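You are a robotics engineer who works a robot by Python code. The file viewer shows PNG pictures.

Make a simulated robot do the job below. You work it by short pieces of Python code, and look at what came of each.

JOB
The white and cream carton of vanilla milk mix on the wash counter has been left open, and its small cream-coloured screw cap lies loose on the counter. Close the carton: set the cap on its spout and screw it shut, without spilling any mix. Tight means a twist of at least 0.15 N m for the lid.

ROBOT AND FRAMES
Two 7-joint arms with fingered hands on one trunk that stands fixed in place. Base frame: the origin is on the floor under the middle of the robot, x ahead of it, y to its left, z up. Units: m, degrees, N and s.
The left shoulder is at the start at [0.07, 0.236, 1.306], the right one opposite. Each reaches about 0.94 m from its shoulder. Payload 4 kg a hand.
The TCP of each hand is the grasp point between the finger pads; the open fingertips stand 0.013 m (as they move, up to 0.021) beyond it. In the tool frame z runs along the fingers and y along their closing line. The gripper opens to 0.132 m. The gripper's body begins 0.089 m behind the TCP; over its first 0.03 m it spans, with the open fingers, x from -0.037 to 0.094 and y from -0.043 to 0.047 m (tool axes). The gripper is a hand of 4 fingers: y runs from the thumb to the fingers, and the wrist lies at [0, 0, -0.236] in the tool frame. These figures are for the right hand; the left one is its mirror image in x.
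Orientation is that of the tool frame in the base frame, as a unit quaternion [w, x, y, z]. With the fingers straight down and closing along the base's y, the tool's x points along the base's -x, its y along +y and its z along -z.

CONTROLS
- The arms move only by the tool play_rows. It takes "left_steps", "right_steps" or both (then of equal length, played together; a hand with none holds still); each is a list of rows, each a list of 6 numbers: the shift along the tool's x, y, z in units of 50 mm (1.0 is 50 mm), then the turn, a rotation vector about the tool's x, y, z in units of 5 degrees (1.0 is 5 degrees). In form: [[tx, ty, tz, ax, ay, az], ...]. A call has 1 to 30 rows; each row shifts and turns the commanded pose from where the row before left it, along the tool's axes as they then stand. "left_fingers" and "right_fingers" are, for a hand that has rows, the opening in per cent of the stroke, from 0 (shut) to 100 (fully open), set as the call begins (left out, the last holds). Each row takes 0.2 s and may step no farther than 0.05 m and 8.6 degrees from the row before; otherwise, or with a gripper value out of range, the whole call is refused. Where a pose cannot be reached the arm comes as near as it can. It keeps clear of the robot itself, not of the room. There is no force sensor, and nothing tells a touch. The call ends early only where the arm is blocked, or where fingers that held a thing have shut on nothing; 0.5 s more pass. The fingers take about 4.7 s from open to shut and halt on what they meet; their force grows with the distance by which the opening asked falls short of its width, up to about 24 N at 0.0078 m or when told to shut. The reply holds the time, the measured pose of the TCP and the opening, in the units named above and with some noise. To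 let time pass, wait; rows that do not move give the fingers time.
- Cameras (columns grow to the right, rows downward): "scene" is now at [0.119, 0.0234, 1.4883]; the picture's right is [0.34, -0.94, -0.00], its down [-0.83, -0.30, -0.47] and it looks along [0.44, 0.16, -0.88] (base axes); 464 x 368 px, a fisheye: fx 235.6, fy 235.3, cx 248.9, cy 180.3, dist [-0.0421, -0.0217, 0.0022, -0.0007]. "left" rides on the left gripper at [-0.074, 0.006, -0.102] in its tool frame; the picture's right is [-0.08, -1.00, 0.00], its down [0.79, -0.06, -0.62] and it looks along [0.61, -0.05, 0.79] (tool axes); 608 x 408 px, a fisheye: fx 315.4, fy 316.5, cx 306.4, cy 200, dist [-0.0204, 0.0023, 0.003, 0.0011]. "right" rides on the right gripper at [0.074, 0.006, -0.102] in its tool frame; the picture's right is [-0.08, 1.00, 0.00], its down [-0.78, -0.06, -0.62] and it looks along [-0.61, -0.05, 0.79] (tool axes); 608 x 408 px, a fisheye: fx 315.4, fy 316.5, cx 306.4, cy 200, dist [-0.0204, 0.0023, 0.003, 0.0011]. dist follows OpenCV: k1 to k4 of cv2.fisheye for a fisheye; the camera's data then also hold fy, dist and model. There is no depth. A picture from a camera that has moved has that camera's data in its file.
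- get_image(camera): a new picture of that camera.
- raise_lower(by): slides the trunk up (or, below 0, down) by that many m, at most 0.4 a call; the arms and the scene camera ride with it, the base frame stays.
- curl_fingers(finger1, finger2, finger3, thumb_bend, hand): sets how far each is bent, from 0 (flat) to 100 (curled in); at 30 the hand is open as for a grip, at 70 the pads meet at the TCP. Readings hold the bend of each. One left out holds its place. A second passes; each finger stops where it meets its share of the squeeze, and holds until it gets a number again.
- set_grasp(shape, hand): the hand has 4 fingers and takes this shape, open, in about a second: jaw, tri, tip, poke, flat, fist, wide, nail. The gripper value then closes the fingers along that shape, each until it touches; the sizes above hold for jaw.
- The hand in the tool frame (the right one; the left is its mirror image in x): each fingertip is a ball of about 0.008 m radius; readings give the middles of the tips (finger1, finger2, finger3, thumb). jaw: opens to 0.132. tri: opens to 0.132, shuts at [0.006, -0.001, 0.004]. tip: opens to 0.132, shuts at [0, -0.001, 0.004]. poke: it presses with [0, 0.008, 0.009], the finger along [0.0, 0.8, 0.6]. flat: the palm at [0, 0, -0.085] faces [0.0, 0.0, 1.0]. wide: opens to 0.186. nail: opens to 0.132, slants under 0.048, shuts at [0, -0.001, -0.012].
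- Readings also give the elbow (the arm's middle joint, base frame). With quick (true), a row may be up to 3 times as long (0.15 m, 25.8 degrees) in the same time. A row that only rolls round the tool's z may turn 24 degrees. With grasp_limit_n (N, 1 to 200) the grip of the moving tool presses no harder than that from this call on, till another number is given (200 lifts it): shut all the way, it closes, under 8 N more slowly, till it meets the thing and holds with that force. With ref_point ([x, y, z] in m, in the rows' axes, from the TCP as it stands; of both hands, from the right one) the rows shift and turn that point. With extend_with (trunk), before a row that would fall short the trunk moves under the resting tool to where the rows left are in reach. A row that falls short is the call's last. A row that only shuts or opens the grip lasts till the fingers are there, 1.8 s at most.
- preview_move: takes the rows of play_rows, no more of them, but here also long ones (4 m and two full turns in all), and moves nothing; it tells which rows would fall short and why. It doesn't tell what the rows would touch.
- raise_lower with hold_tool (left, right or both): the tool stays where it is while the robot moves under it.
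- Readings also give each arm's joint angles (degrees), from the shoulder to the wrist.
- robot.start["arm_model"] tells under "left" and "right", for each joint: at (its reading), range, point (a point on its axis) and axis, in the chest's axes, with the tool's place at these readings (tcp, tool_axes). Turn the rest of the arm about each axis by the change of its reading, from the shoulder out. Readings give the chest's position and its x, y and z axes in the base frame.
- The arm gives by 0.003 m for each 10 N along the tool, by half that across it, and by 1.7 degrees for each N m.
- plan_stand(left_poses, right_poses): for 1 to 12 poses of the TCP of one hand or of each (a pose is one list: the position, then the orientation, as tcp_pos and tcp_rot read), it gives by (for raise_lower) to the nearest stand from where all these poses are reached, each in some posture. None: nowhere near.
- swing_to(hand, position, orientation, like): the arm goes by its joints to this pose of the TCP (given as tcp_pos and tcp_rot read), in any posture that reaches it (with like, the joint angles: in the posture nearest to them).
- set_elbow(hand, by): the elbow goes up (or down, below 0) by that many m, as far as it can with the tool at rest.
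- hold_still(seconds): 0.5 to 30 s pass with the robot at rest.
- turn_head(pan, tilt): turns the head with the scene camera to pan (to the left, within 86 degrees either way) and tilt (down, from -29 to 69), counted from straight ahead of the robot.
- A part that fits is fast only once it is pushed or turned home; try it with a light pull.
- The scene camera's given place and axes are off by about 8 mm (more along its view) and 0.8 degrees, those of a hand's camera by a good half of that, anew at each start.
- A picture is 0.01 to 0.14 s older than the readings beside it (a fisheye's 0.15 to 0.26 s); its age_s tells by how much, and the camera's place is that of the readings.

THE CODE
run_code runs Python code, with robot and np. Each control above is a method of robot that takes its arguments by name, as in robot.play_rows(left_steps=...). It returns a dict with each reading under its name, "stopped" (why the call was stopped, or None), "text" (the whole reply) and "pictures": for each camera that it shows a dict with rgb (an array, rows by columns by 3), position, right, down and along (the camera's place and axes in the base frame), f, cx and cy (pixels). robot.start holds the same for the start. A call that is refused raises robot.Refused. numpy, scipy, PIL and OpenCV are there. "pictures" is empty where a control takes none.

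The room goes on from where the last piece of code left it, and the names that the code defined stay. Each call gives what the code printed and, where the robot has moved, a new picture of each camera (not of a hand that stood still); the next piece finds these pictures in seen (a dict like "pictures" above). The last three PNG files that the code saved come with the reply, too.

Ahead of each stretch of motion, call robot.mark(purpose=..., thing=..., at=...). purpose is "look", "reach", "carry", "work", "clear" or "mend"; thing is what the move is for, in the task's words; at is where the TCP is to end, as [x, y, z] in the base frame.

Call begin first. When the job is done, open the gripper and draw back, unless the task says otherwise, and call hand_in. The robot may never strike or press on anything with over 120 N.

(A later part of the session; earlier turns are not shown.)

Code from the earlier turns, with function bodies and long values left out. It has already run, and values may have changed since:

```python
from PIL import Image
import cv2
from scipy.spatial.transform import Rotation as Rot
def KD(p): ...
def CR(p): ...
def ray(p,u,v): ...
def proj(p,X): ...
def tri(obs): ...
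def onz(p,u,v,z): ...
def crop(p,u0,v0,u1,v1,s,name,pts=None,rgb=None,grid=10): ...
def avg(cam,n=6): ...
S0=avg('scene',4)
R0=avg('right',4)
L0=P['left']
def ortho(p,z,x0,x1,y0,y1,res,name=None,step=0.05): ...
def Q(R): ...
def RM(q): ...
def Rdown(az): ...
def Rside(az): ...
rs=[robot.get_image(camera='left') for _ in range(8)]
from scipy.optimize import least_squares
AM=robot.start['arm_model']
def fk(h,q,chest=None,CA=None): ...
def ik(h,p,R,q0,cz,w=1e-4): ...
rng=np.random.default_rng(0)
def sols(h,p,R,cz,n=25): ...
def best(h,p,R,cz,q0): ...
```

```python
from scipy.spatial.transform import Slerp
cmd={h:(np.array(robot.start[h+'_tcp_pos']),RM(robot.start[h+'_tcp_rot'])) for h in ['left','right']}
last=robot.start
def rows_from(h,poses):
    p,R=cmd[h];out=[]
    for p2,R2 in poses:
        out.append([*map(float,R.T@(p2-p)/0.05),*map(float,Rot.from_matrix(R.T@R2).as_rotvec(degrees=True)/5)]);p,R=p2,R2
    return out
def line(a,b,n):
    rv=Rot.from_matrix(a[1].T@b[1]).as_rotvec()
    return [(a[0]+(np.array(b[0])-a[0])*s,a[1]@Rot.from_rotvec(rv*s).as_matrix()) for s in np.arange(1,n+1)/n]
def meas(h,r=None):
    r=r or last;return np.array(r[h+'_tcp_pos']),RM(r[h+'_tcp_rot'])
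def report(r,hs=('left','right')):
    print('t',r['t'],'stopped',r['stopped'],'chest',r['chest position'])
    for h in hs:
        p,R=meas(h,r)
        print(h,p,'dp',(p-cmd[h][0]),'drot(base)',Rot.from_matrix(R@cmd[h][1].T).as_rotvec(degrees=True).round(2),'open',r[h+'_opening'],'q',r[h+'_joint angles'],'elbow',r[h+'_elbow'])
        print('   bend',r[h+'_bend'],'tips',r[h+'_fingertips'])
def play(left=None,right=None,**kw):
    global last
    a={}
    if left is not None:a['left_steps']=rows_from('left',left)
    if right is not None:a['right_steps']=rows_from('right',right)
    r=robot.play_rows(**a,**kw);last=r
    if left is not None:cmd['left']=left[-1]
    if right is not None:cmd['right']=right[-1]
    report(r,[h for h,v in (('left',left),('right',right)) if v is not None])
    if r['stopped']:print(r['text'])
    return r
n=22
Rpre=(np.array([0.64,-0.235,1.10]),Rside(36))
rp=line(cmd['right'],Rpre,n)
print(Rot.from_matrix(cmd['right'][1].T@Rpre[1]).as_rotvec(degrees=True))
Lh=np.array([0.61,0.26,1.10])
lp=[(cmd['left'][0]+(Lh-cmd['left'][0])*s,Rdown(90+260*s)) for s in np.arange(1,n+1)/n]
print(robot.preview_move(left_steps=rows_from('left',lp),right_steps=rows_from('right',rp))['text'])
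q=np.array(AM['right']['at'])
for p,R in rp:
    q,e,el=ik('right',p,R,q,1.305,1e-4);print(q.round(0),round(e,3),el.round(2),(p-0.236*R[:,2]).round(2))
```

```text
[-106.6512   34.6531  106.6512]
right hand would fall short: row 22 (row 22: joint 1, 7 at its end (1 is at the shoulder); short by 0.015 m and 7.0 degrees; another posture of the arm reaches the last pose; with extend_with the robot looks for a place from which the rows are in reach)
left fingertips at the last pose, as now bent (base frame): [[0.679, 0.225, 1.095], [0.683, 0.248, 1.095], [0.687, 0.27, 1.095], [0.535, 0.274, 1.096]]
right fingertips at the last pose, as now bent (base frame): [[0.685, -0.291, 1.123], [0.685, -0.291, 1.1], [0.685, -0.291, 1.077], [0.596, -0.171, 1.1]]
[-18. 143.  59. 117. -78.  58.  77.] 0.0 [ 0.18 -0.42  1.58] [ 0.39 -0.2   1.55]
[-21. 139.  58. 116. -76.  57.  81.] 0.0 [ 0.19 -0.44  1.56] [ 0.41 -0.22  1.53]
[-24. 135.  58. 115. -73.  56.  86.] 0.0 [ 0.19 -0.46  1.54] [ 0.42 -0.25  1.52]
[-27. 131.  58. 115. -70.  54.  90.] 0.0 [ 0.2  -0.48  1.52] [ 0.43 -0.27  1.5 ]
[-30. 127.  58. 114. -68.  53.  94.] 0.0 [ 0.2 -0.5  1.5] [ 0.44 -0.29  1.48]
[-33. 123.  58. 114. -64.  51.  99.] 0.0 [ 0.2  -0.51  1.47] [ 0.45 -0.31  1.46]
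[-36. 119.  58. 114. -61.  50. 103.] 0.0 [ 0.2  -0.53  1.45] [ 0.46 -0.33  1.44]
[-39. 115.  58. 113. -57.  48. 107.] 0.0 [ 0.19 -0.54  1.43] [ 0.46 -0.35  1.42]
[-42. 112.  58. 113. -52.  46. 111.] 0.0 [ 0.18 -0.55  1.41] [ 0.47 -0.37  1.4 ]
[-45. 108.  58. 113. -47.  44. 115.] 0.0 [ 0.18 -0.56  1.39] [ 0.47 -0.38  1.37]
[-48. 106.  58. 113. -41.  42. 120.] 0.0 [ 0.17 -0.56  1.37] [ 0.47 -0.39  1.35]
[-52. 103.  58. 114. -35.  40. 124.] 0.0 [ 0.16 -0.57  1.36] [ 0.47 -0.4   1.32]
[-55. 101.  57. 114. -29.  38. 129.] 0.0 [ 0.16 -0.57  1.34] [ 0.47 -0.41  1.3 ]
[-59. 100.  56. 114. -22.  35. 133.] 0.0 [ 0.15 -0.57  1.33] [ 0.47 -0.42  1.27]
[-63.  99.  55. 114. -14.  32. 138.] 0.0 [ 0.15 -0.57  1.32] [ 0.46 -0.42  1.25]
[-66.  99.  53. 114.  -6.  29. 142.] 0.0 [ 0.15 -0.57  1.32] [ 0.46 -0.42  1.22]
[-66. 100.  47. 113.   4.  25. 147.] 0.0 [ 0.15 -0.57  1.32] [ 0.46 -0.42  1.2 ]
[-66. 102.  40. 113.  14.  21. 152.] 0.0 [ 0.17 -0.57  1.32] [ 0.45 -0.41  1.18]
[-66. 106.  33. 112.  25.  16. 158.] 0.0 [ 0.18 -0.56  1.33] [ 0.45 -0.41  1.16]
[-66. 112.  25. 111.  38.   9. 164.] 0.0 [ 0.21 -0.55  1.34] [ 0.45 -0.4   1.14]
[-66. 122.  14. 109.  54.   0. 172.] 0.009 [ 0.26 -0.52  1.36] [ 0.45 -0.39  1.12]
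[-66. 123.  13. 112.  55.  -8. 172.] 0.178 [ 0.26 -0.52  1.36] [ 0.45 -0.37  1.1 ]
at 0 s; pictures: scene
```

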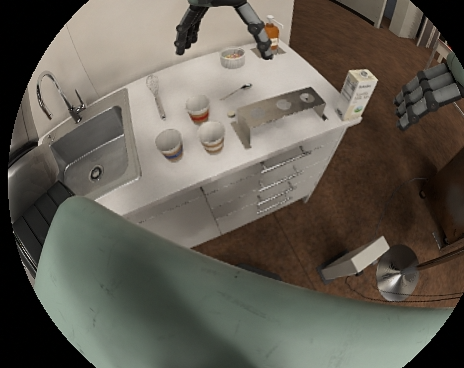

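```python
print('base',tri([(S0,398,274),(R0,139,61),(L0,541,53)]),onz(R0,139,61,0.02),onz(S0,398,274,0.02))
edge=[(0,75),(20,93),(45,125),(62,160),(73,205),(68,232),(50,245),(20,240),(0,229)]
for z in [0.75,0.9,1.0,1.1]:
    X=np.array([onz(R0,u,v,z)[:2] for u,v in edge])
    s=least_squares(lambda c:np.linalg.norm(X-c[:2],axis=1)-c[2],[0.5,-1,0.3]);print(z,s.x,np.abs(s.fun).max())
Rpre=(np.array([0.64,-0.235,1.14]),Rside(36))
for q0 in ([35,21,-13,83,-33,-8,125],[30,35,-35,110,-10,-20,140]):
    qg,e,el=ik('right',*Rpre,np.array(q0,float),1.305);print(qg.round(0),e,el)
qs=np.array(AM['right']['at'])
for s in np.linspace(0,1,11):
    p,R,pts=fk('right',qs+(qg-qs)*s);print(round(s,1),p.round(2),R[:,2].round(2),'elbow',pts[3].round(2),'wrist',pts[5].round(2))
```

```text
base (array([ 0.4859, -0.9706,  0.0618]), [0.0133, 0.0122, 0.0211]) [ 0.4791 -0.9932  0.02  ] [ 0.4915 -0.9835  0.02  ]
0.75 [ 0.5693 -1.3761  0.416 ] 0.009442126219253832
0.9 [ 0.5085 -1.107   0.3231] 0.007332948138374817
1.0 [ 0.468  -0.9275  0.2611] 0.005926815757688719
1.1 [ 0.4275 -0.7481  0.1992] 0.004520692097975704
[  6.  33.   9. 113. -42.  -2. 136.] 1.602507905553526e-05 [ 0.1302 -0.4276  1.0208]
[  9.  62. -20. 114.  -6.   3. 151.] 1.728851882271132e-05 [ 0.1278 -0.5363  1.1395]
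0.0 [ 0.37 -0.18  1.32] [ 0.  0. -1.] elbow [ 0.17 -0.4   1.6 ] wrist [ 0.37 -0.18  1.56]
0.1 [ 0.41 -0.2   1.32] [ 0.09  0.15 -0.98] elbow [ 0.15 -0.45  1.57] wrist [ 0.39 -0.24  1.55]
0.2 [ 0.44 -0.23  1.31] [ 0.19  0.29 -0.94] elbow [ 0.14 -0.49  1.54] wrist [ 0.4  -0.3   1.53]
0.3 [ 0.48 -0.26  1.3 ] [ 0.28  0.43 -0.86] elbow [ 0.12 -0.52  1.5 ] wrist [ 0.41 -0.36  1.5 ]
0.4 [ 0.51 -0.28  1.28] [ 0.38  0.53 -0.75] elbow [ 0.11 -0.55  1.45] wrist [ 0.42 -0.4   1.46]
0.5 [ 0.54 -0.29  1.26] [ 0.48  0.62 -0.62] elbow [ 0.11 -0.57  1.4 ] wrist [ 0.42 -0.44  1.41]
0.6 [ 0.56 -0.3   1.24] [ 0.57  0.67 -0.48] elbow [ 0.1  -0.58  1.35] wrist [ 0.43 -0.46  1.36]
0.7 [ 0.59 -0.3   1.22] [ 0.64  0.68 -0.34] elbow [ 0.1  -0.58  1.29] wrist [ 0.43 -0.46  1.3 ]
0.8 [ 0.61 -0.29  1.19] [ 0.71  0.67 -0.21] elbow [ 0.11 -0.58  1.24] wrist [ 0.44 -0.45  1.24]
0.9 [ 0.63 -0.27  1.16] [ 0.77  0.64 -0.09] elbow [ 0.12 -0.56  1.19] wrist [ 0.44 -0.42  1.19]
1.0 [ 0.64 -0.23  1.14] [ 0.81  0.59 -0.  ] elbow [ 0.13 -0.54  1.14] wrist [ 0.45 -0.37  1.14]
at 0 s; pictures: none, as the robot has not moved
```

```python
Rpre=(np.array([0.645,-0.235,1.12]),Rside(36))
qb=best('right',*Rpre,1.305,[35,21,-13,83,-33,-8,125]);print(qb)
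robot.mark(purpose='reach',thing='carton of vanilla milk mix',at=[0.645,-0.235,1.12])
last=robot.swing_to(hand='right',position=Rpre[0].tolist(),orientation=Q(Rpre[1]),like=[22,45,-35,114,-8,-3,150])
cmd['right']=Rpre;report(last)
R1=avg('right',3);S1=avg('scene',2)
crop(R1,0,0,608,408,2,'a.png',grid=50)
```

```text
(array([  5.,  35.,   6., 110., -37.,   0., 134.]), 34, np.float64(0.0), array([ 0.13, -0.44,  1.03]))
t 4.5 stopped None chest [0.0033, -0.001, 1.3053]
left [0.4517 0.1778 1.2891] dp [ 0.0009 -0.0001  0.0009] drot(base) [0. 0. 0.] open 0.1319 q [150.9, 30.4, -119.2, 106.3, -83.8, 49.9, -115.0] elbow [0.2339, 0.3867, 1.5737]
   bend [30.0, 30.0, 30.0, 30.0] tips [[-0.0233, 0.0737, 0.0047], [0.0008, 0.0745, 0.0038], [0.0229, 0.074, 0.0042], [-0.0001, -0.0758, 0.0033]]
right [ 0.6443 -0.2356  1.1185] dp [-0.0007 -0.0006 -0.0015] drot(base) [0.05 0.1  0.36] open 0.1318 q [8.6, 59.6, -20.0, 112.3, -6.1, 4.6, 148.5] elbow [0.1273, -0.5302, 1.1264]
   bend [30.0, 30.0, 30.0, 30.0] tips [[0.0236, 0.0742, 0.004], [-0.0005, 0.0737, 0.0052], [-0.0233, 0.0735, 0.0049], [0.0006, -0.0755, 0.0041]]
at 5 s; pictures: scene, right, a.png
```

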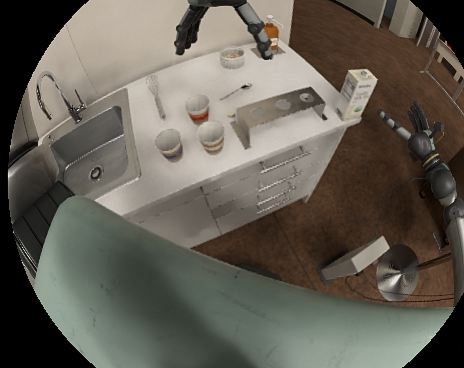

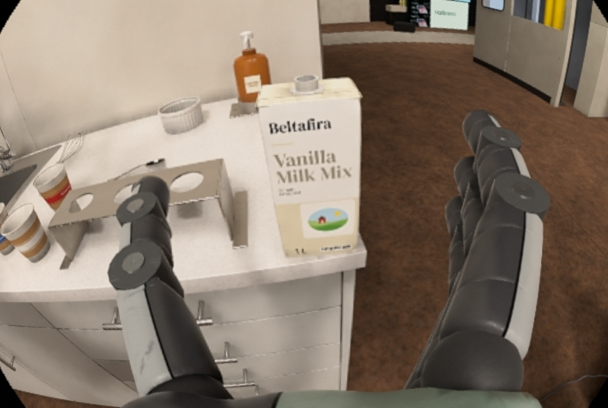

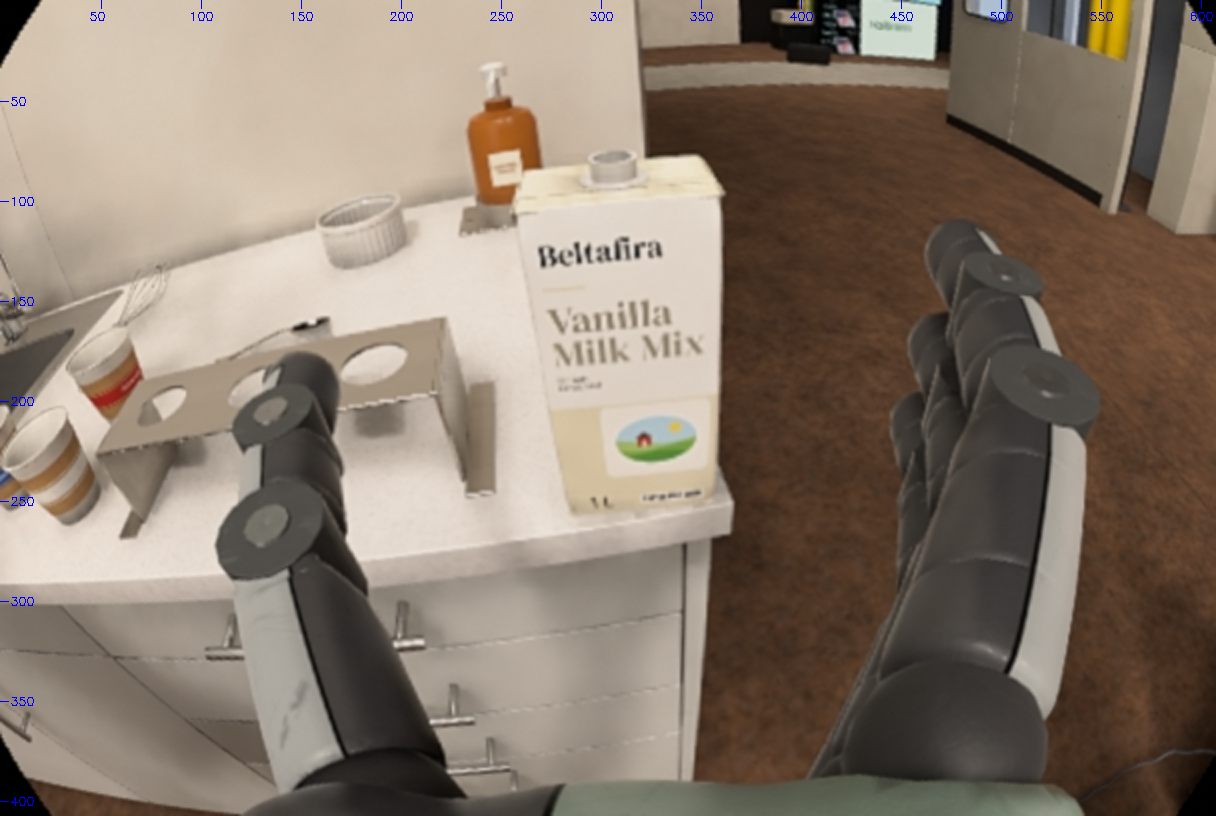

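```python
crop(R1,250,65,370,115,10,'a.png');crop(R1,210,180,375,280,7,'b.png');crop(R1,30,150,250,300,5,'c.png',grid=20)
print({k:v for k,v in R1.items() if k!='rgb'})
```

```text
{'position': array([ 0.5671, -0.2992,  1.1931]), 'right': array([ 0.5906, -0.8032, -0.0778]), 'down': array([-0.5345, -0.3172, -0.7834]), 'along': array([ 0.6046,  0.5042, -0.6166]), 'f': 315.4, 'cx': 306.4, 'cy': 200.0, 'fy': 316.5, 'dist': array([-0.0204,  0.0023,  0.003 ,  0.0011]), 'model': 'fisheye', 'age_s': 0.225}
at 5 s; pictures: a.png, b.png, c.png
```

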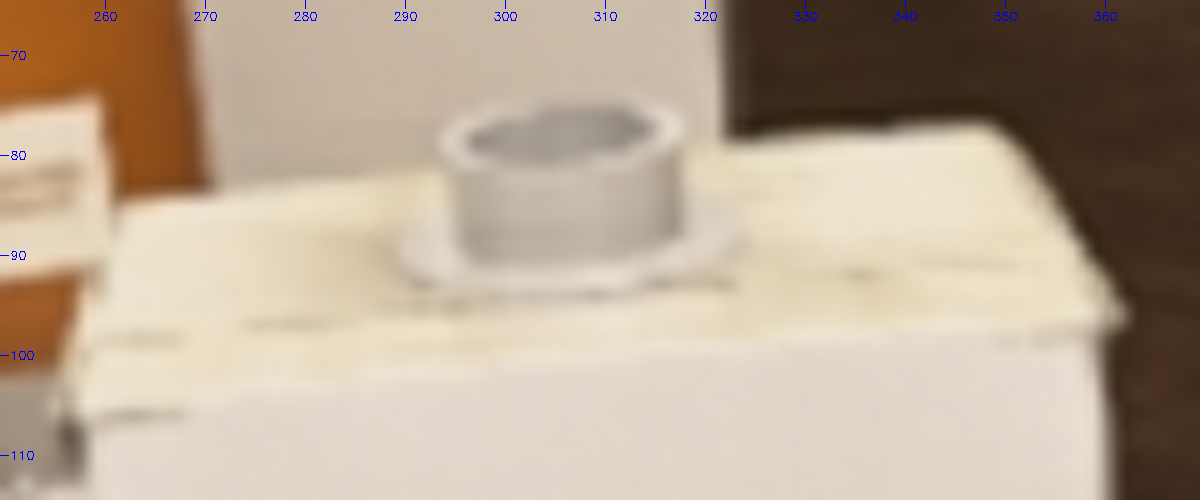

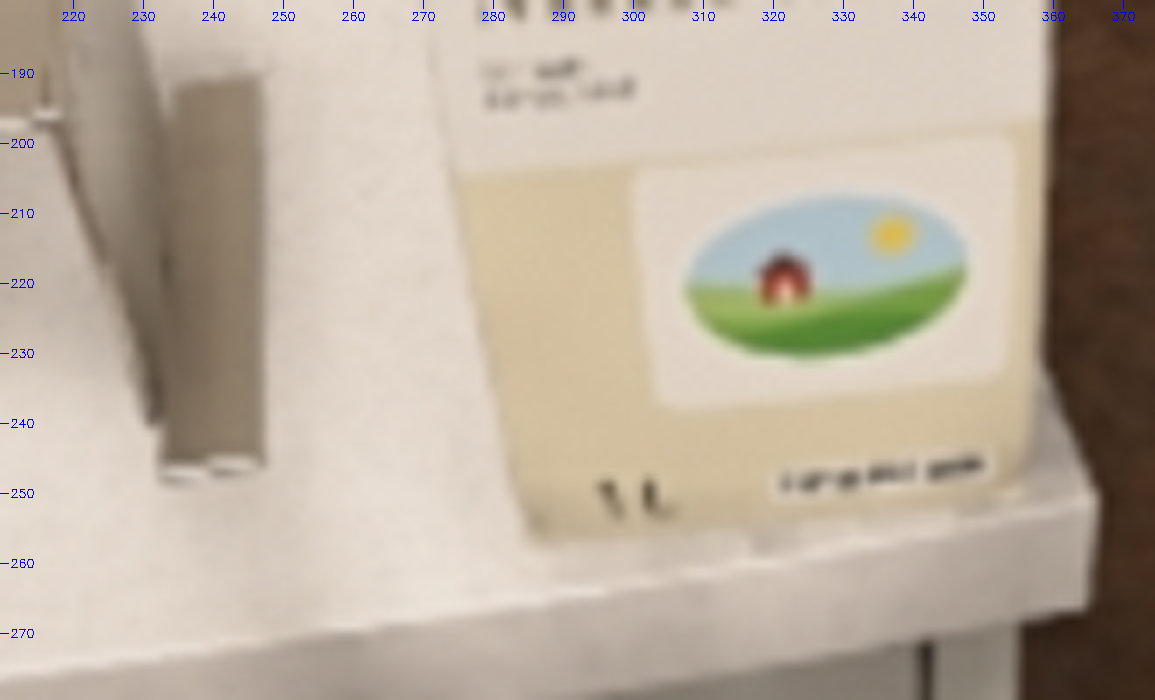

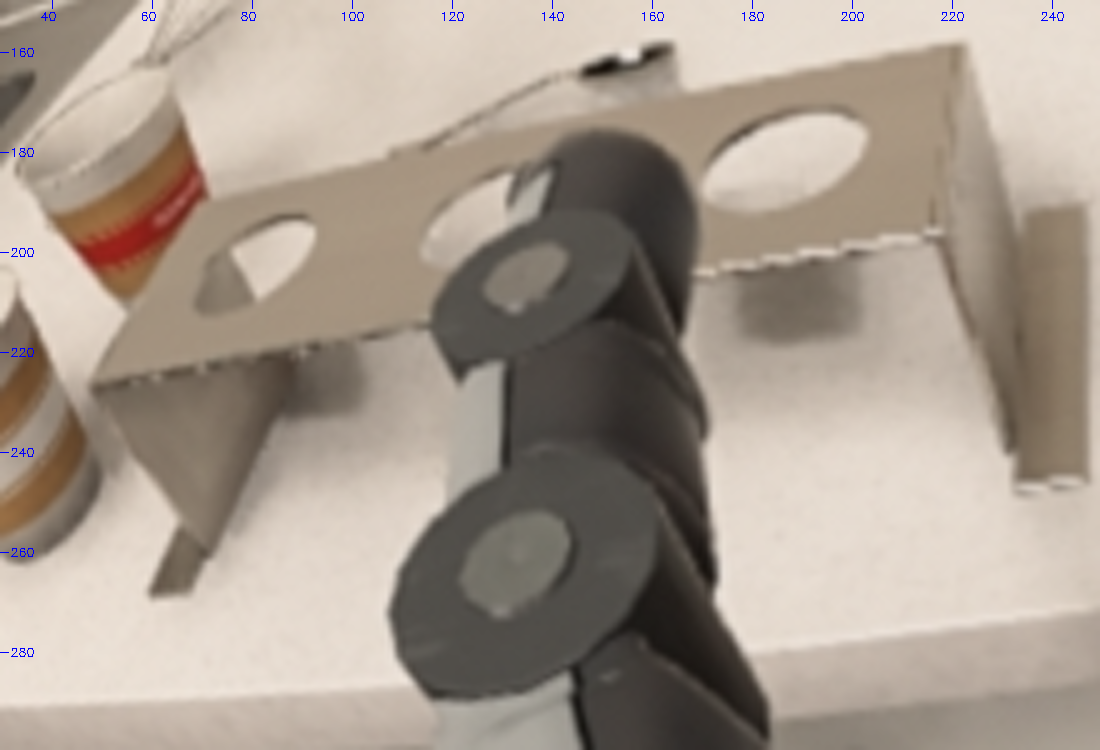

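```python
F={'spout':{'S0':(363.6,73.0),'R0':(350.8,299.8),'R1':(305.7,78.1)},
'topFL':{'S0':(357.8,80.8),'R0':(361,280.5),'R1':(255.8,105.5)},
'topFR':{'S0':(377.6,79.6),'R0':(322,301),'R1':(362,96)},
'topBL':{'S0':(348.3,69.5),'R0':(378.6,292.5),'R1':(261.5,85)},
'topBR':{'S0':(366.8,68.4),'R0':(341.3,312),'R1':(349.5,76.7)},
'botFL':{'S0':(342.8,120.5),'R0':(349.3,210),'R1':(285.3,257.5)},
'corner':{'S0':(362,117.3),'R0':(314.3,231.3),'R1':(366.3,250.5)},
'cornerlow':{'S0':(359.7,121.8),'R0':(314,222.7),'R1':(364.8,266.3)},
'house':{'R0':(333.7,238.3),'R1':(321.6,219.3)},
'sun':{'R0':(327.8,245),'R1':(337,213)},
'footR1':{'S0':(324,120.7),'R0':(380,198),'R1':(232.5,248)},
'footR2':{'S0':(327.3,118.5),'R0':(373.5,203),'R1':(247.3,246.5)},
'rackFR':{'S0':(325.5,103),'R0':(392,225),'R1':(218.5,196.3)},
'rackBR':{'S0':(311,86.5),'R0':(418,244),'R1':(222.3,158.3)},
'rackFL':{'S0':(249.5,128),'R1':(47.5,227)},
'footL1':{'S0':(245,149),'R1':(59.3,268.7)},
'hole3':{'S0':(307,97.5),'R0':(423,221.5),'R1':(186.5,181.7)},
'cupred':{'S0':(197,102.5),'R0':(563.5,156),'R1':(48,175)},
}
PICS={'S0':S0,'R0':R0,'R1':R1,'L0':L0}
for k,o in F.items():
    if 'R0' in o: print(k,*tri([(PICS[c],*o[c]) for c in ['R0','R1']]),*tri([(PICS[c],*o[c]) for c in o]))
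    else: print(k,*tri([(PICS[c],*o[c]) for c in o]))
```

```text
spout [ 0.7777 -0.1314  1.1105] [0.0063, 0.0063] [ 0.7895 -0.1245  1.1061] [0.0054, 0.0095, 0.006]
topFL [ 0.7339 -0.1127  1.0992] [0.0042, 0.0042] [ 0.7425 -0.1062  1.0958] [0.0056, 0.0081, 0.0031]
topFR [ 0.7868 -0.1828  1.1008] [0.0044, 0.0044] [ 0.7988 -0.1782  1.0964] [0.005, 0.0077, 0.0036]
topBL [ 0.7758 -0.0786  1.0999] [0.0052, 0.0052] [ 0.7849 -0.0721  1.0977] [0.0063, 0.0092, 0.0033]
topBR [ 0.8284 -0.1474  1.102 ] [0.0046, 0.0046] [ 0.8438 -0.1408  1.0972] [0.0061, 0.0091, 0.0038]
botFL [ 0.7398 -0.1115  0.9048] [0.0046, 0.0046] [ 0.7428 -0.1096  0.9057] [0.0066, 0.0079, 0.0014]
corner [ 0.7958 -0.1908  0.9083] [0.0065, 0.0065] [ 0.8046 -0.1877  0.9019] [0.0058, 0.0096, 0.0039]
cornerlow [ 0.7968 -0.1906  0.8776] [0.0063, 0.0063] [ 0.8033 -0.1879  0.8744] [0.0071, 0.0099, 0.0029]
house [ 0.764  -0.1504  0.9652] [0.0059, 0.0059] [ 0.764  -0.1504  0.9652] [0.0059, 0.0059]
sun [ 0.7739 -0.1637  0.9732] [0.0055, 0.0055] [ 0.7739 -0.1637  0.9732] [0.0055, 0.0055]
footR1 [ 0.7122 -0.0456  0.9064] [0.0055, 0.0055] [ 0.7159 -0.042   0.9037] [0.0044, 0.0077, 0.0035]
footR2 [ 0.7262 -0.0587  0.9045] [0.0055, 0.0055] [ 0.7319 -0.0537  0.901 ] [0.0069, 0.0092, 0.0024]
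rackFR [ 0.7224 -0.0348  0.9799] [0.0047, 0.0047] [ 0.728  -0.029   0.9756] [0.0045, 0.0074, 0.0031]
rackBR [0.7838 0.0294 0.9806] [0.0049, 0.0049] [0.7883 0.0334 0.979 ] [0.0044, 0.0072, 0.003]
rackFL [0.5309 0.1696 0.9782] [0.0006, 0.0006]
footL1 [0.506  0.175  0.9043] [0.0009, 0.0009]
hole3 [0.7196 0.03   0.9802] [0.0048, 0.0048] [0.7244 0.0356 0.9773] [0.0046, 0.0075, 0.0031]
cupred [0.57   0.3415 0.9867] [0.0049, 0.0049] [0.5735 0.3565 0.9821] [0.0066, 0.0095, 0.0032]
at 5 s; pictures: none, as the robot has not moved
```

```python
def sph(p,C,r,n=60):
    d=C-p['position'];L=np.linalg.norm(d);d=d/L;a=np.cross(d,[0.3,0.2,1]);a/=np.linalg.norm(a);b=np.cross(d,a);s=r/L
    t=np.linspace(0,2*np.pi,n,endpoint=False)[:,None]
    return proj(p,p['position']+L*(np.sqrt(1-s*s)*d+s*(np.cos(t)*a+np.sin(t)*b)))
def toolcam(h,p):
    s=1 if h=='right' else -1
    q=dict(p);q.update(TC[h]);return q
TC={}
for h,p in (('right',R0),('left',L0)):
    t,R=meas(h,robot.start);print(h,R.T@(p['position']-t),(R.T@CR(p)).T)
t,R=meas('right');print(R.T@(R1['position']-t),(R.T@CR(R1)).T)
print(last['right_tcp_rot'],last['right_tcp_pos'])
tips=np.array([[0.023,0.074,0.005],[0,0.074,0.005],[-0.023,0.074,0.005],[0,-0.076,0.004]])
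pts=np.vstack([sph(R1,t+R@c,0.008) for c in tips])
crop(R1,430,95,530,235,7,'a.png',pts);crop(R1,105,160,190,240,8,'b.png',pts)
t,R=meas('left',robot.start);pts=np.vstack([sph(L0,t+R@c,0.008) for c in tips])
crop(L0,80,90,530,250,3,'c.png',pts,grid=20)
```

```text
right [ 0.0751  0.0067 -0.1   ] [[-0.0794  0.9968 -0.0013]
 [-0.7857 -0.0634 -0.6154]
 [-0.6136 -0.0478  0.7881]]
left [-0.0742  0.0066 -0.1027] [[-0.0781 -0.997  -0.0013]
 [ 0.7851 -0.0606 -0.6165]
 [ 0.6145 -0.0491  0.7873]]
[ 0.0745  0.0053 -0.0999] [[-0.076   0.9971 -0.0004]
 [-0.7841 -0.06   -0.6178]
 [-0.616  -0.0465  0.7864]]
[-0.221, 0.672, 0.22, 0.671] [0.6443, -0.2356, 1.1185]
at 5 s; pictures: a.png, b.png, c.png
```

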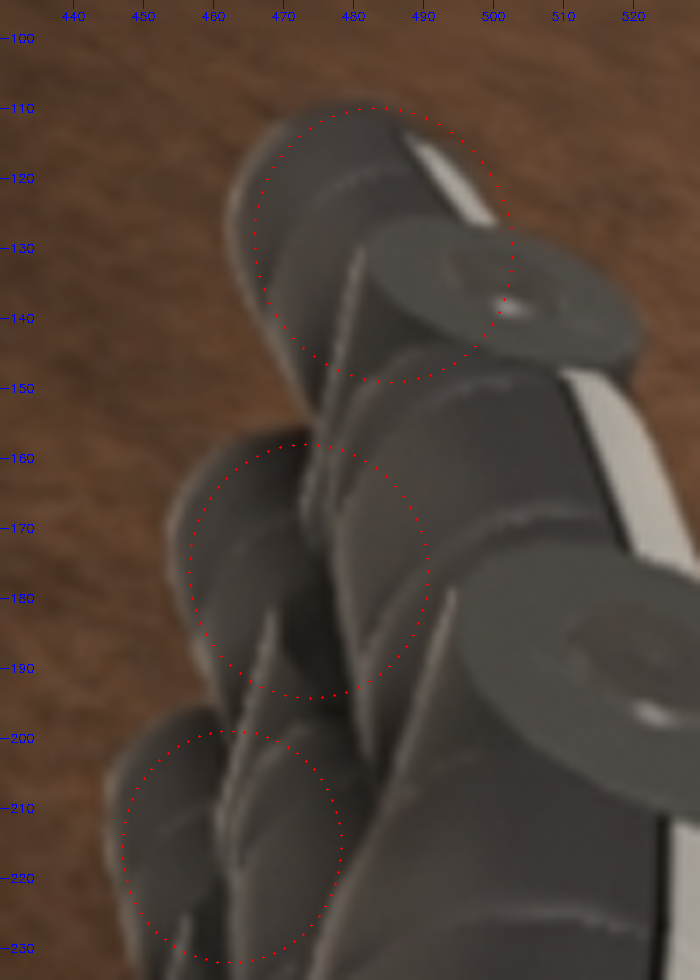

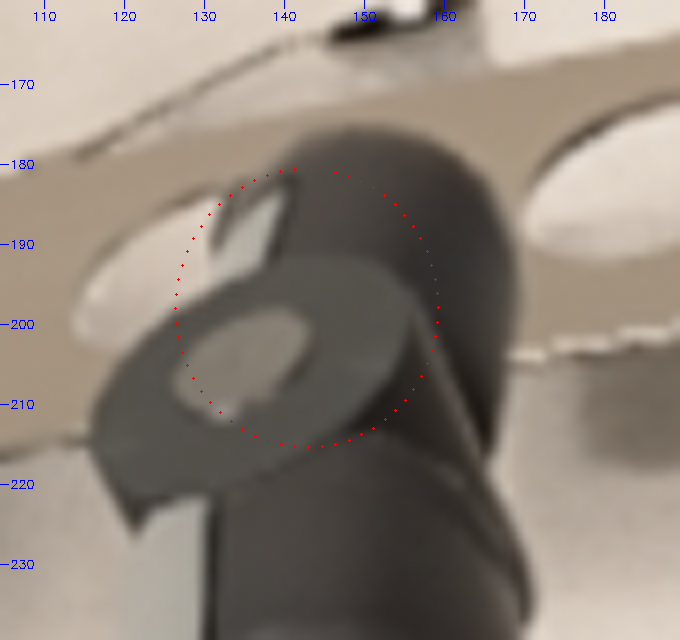

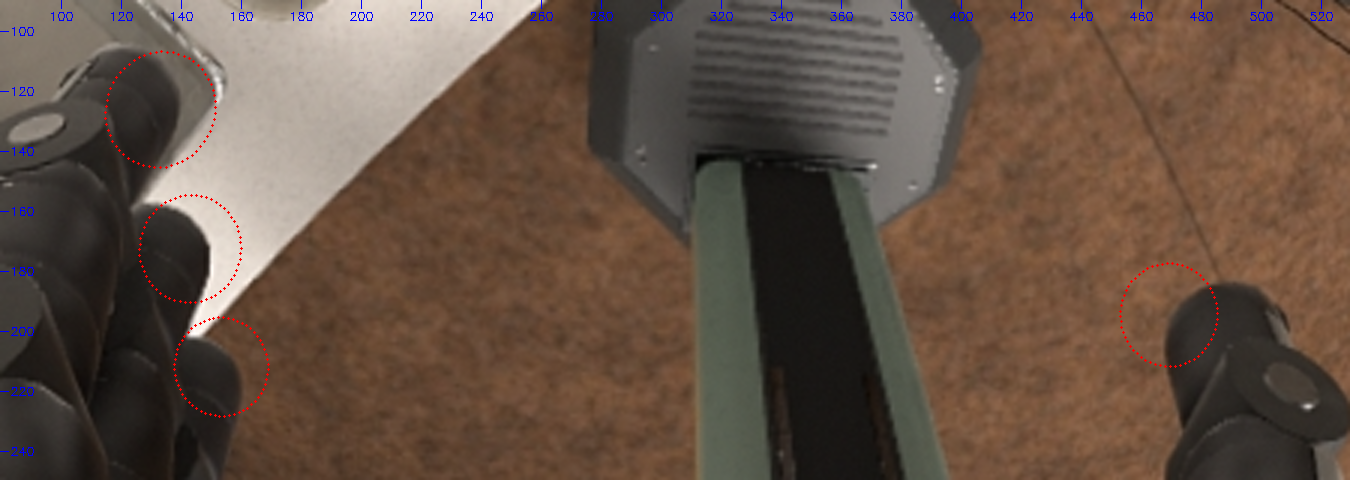

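```python
READ={'R0':robot.start,'L0':robot.start,'S0':robot.start,'R1':last,'S1':last}
PICS['S1']=S1
robot.mark(purpose='reach',thing='screw cap',at=[0.62,0.27,0.92])
Lh=np.array([0.615,0.265,1.07]);p0=cmd['left'][0].copy();n=14
lp=[(p0+(Lh-p0)*s,Rdown(90+260*s)) for s in np.arange(1,n+1)/n]
try:
    print(robot.preview_move(left_steps=rows_from('left',lp))['text'])
    play(left=lp[:7],left_fingers=70)
except robot.Refused as e:
    print('refused',e)
    n=32;lp=[(p0+(Lh-p0)*s,Rdown(90+260*s)) for s in np.arange(1,n+1)/n]
    play(left=lp[:16],left_fingers=70)
PICS['L1']=L1=avg('left',3);READ['L1']=last
PICS['S2']=avg('scene',1);READ['S2']=last
play(left=lp[n//2:],left_fingers=42)
PICS['L2']=L2=avg('left',3);READ['L2']=last
PICS['S3']=avg('scene',1);READ['S3']=last
crop(L1,0,0,608,408,2,'a.png',grid=50);crop(L2,0,0,608,408,2,'b.png',grid=50)
```

```text
every row is in reach
left fingertips at the last pose, as now bent (base frame): [[0.684, 0.23, 1.066], [0.688, 0.253, 1.066], [0.692, 0.275, 1.066], [0.54, 0.279, 1.067]]
refused row 1 steps farther than a row can; nothing moved
t 8.9 stopped None chest [0.0036, -0.0007, 1.3055]
left [0.5307 0.2201 1.1794] dp [-0.0022 -0.0014  0.0003] drot(base) [ 0.26 -0.25 -0.05] open 0.0918 q [137.1, 32.2, -126.4, 100.1, -75.7, 36.1, 9.7] elbow [0.2933, 0.3992, 1.516]
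   bend [42.0, 42.0, 42.0, 43.0] tips [[-0.0232, 0.0544, 0.0052], [-0.0005, 0.0543, 0.0061], [0.0226, 0.0538, 0.0063], [-0.0008, -0.0561, 0.0052]]
t 12.5 stopped None chest [0.004, -0.0006, 1.3041]
left [0.6148 0.2656 1.0712] dp [-0.0002  0.0006  0.0012] drot(base) [ 0.32 -0.03  0.18] open 0.055 q [117.3, 31.5, -123.8, 80.8, -75.2, 25.3, 126.0] elbow [0.3547, 0.3961, 1.4334]
   bend [53.0, 53.0, 53.0, 53.0] tips [[-0.0231, 0.0347, 0.0046], [0.0003, 0.0352, 0.0041], [0.0226, 0.0356, 0.0052], [0.0, -0.0371, 0.0035]]
at 13 s; pictures: scene, right, left, a.png, b.png
```

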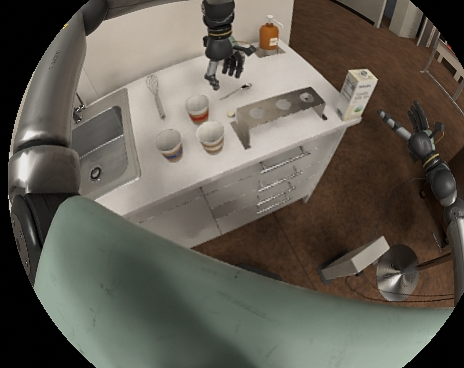

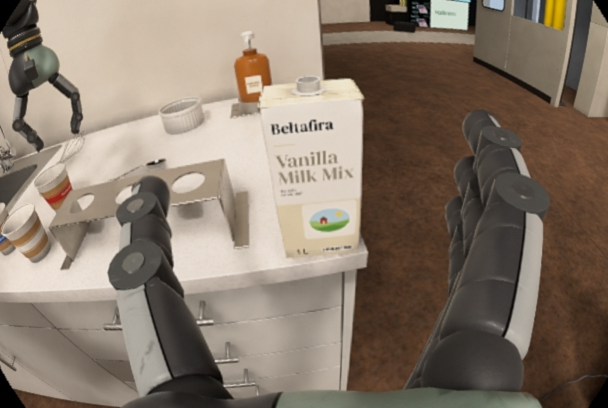

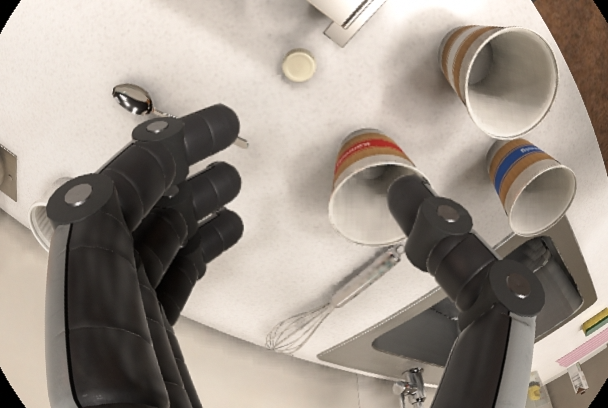

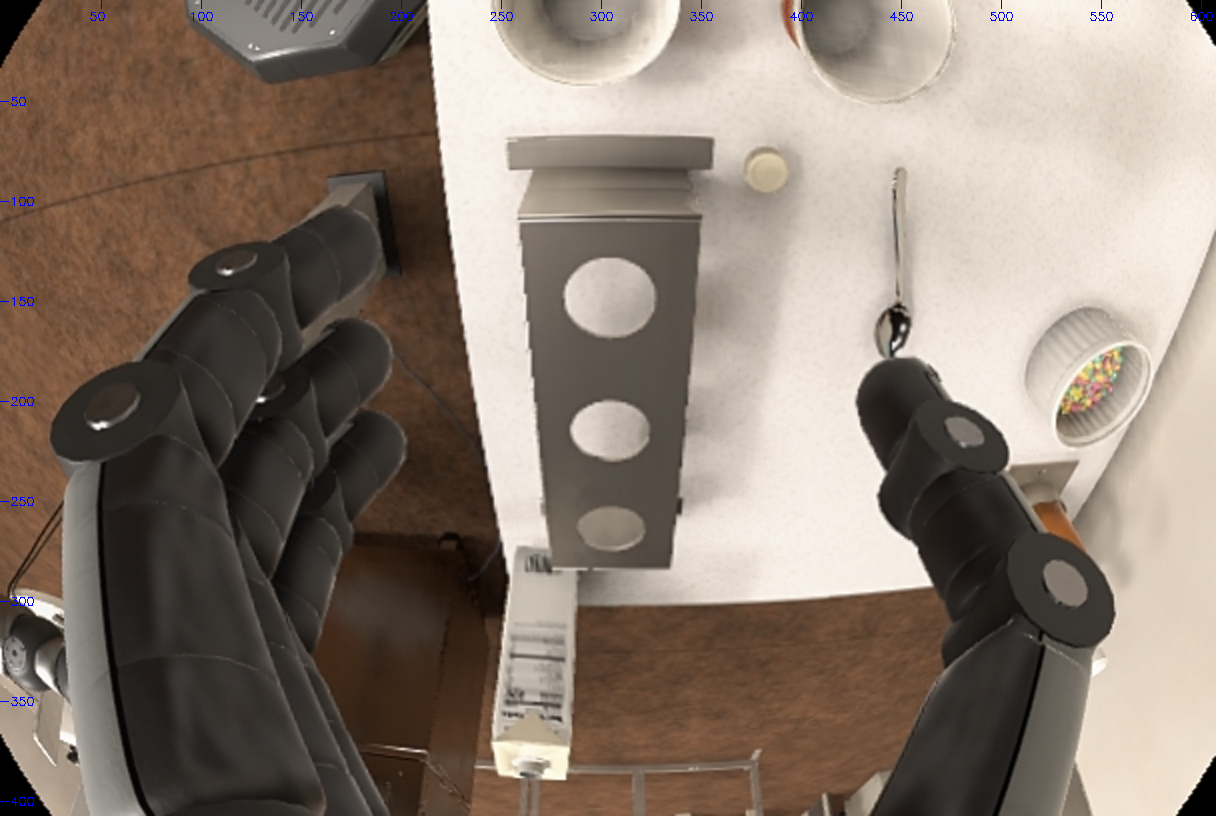

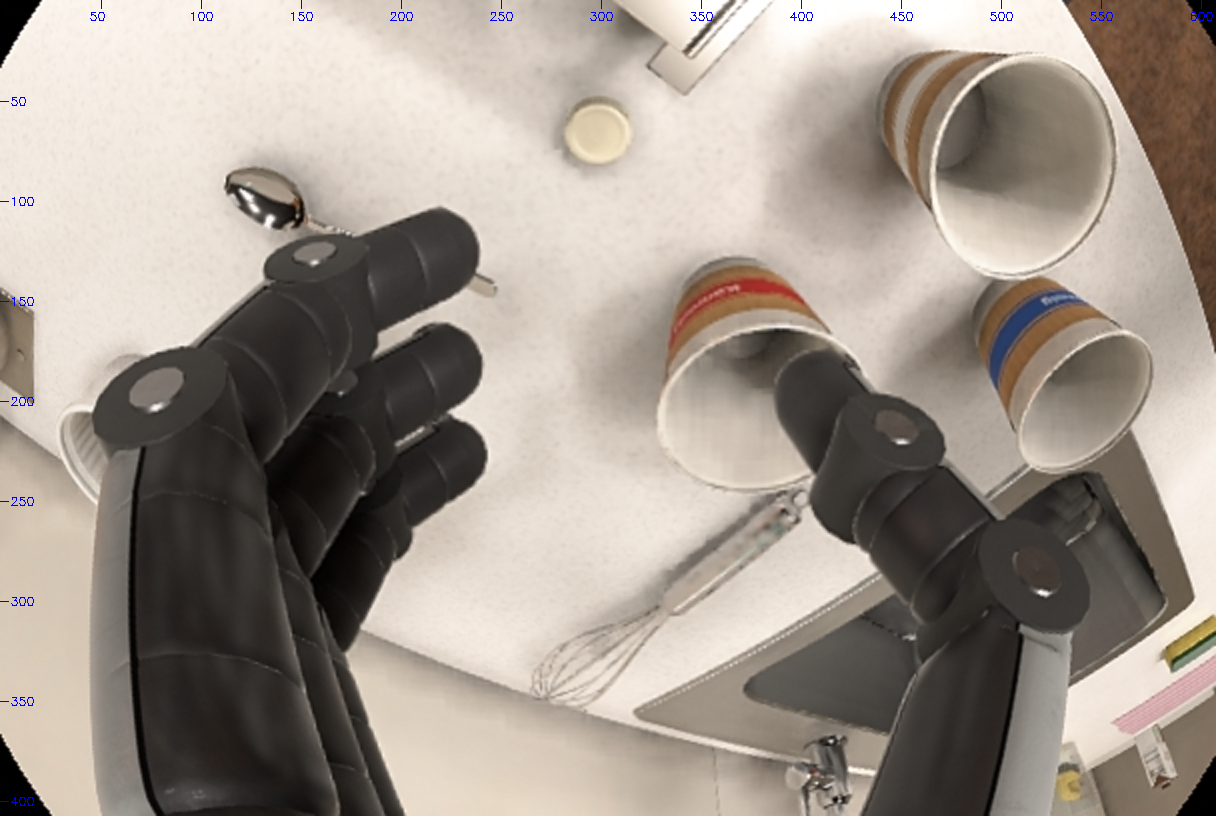

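```python
PICS['L2']=L2=avg('left',4);PICS['R2']=R2=avg('right',3);READ['R2']=last
print(L2['position'],seen['left']['position'],R2['position'],R1['position'],R2['right'],R1['right'])
crop(L2,270,0,390,95,10,'a.png');crop(L1,245,55,405,125,8,'b.png');crop(L1,235,235,350,400,7,'c.png')
```

```text
[0.6089 0.192  1.1744] [0.6089 0.192  1.1744] [ 0.5658 -0.2982  1.1941] [ 0.5671 -0.2992  1.1931] [ 0.5894 -0.804  -0.0781] [ 0.5906 -0.8032 -0.0778]
at 13 s; pictures: a.png, b.png, c.png
```

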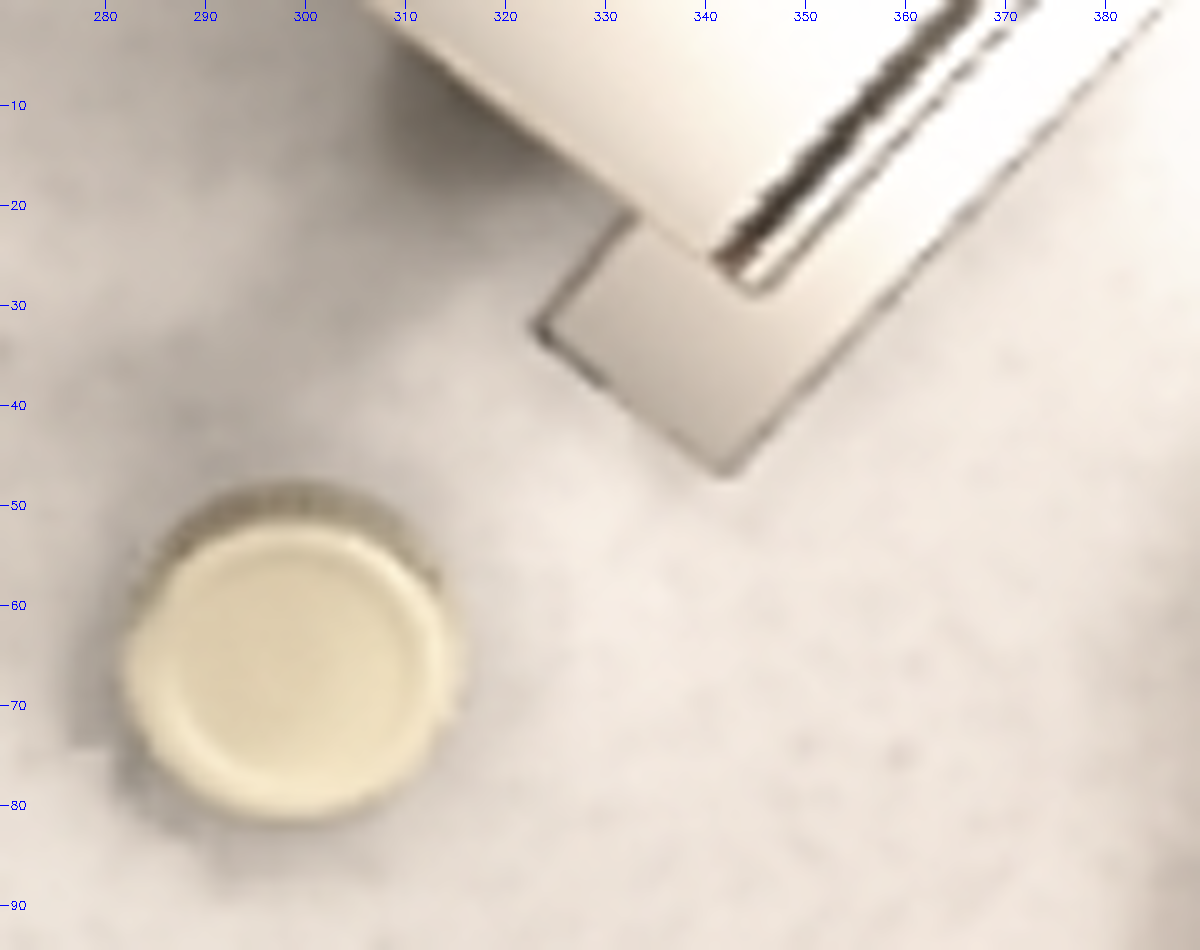

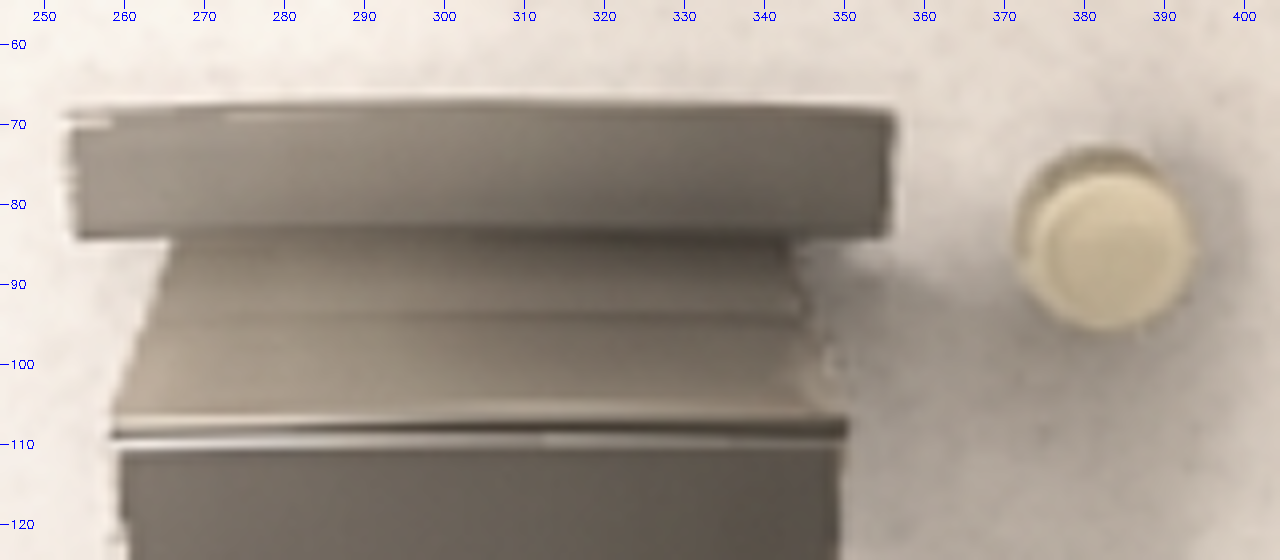

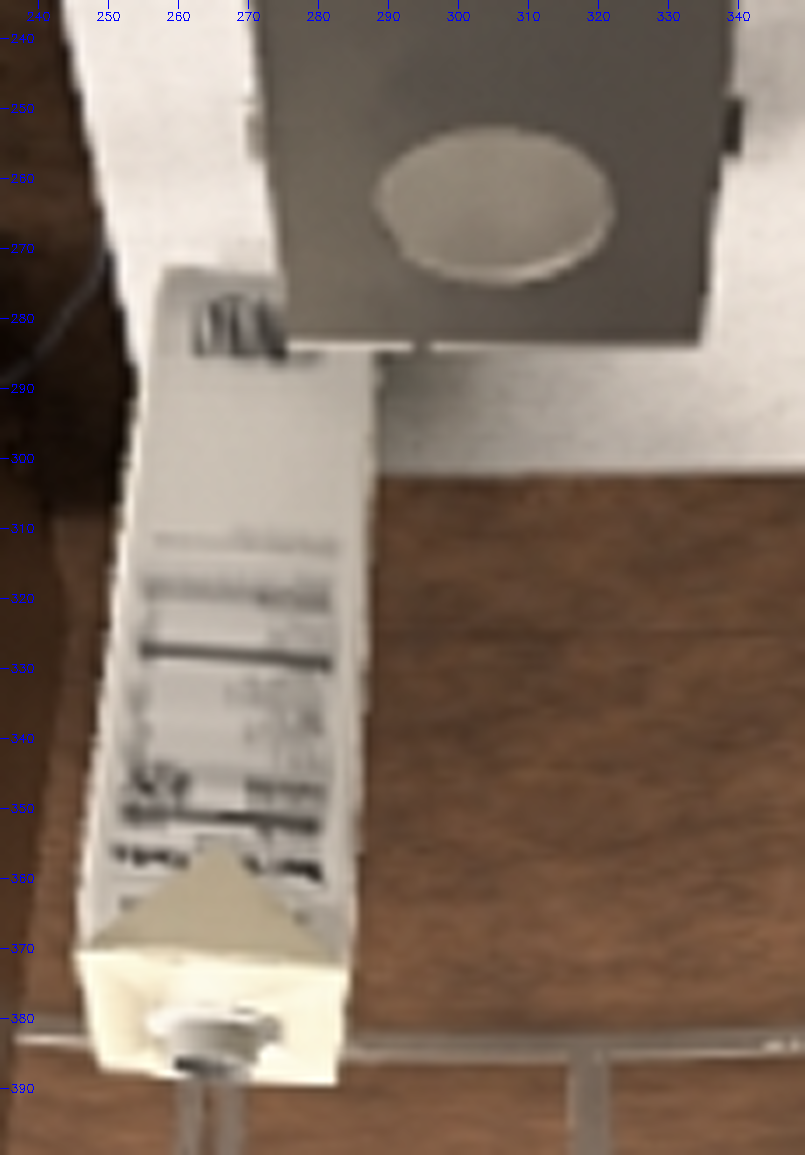

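```python
crop(L2,215,120,440,375,5,'a.png',grid=20);crop(L1,420,70,600,260,6,'b.png',grid=20);crop(S0,20,0,300,215,5,'c.png',grid=20)
```

```text
at 13 s; pictures: a.png, b.png, c.png
```

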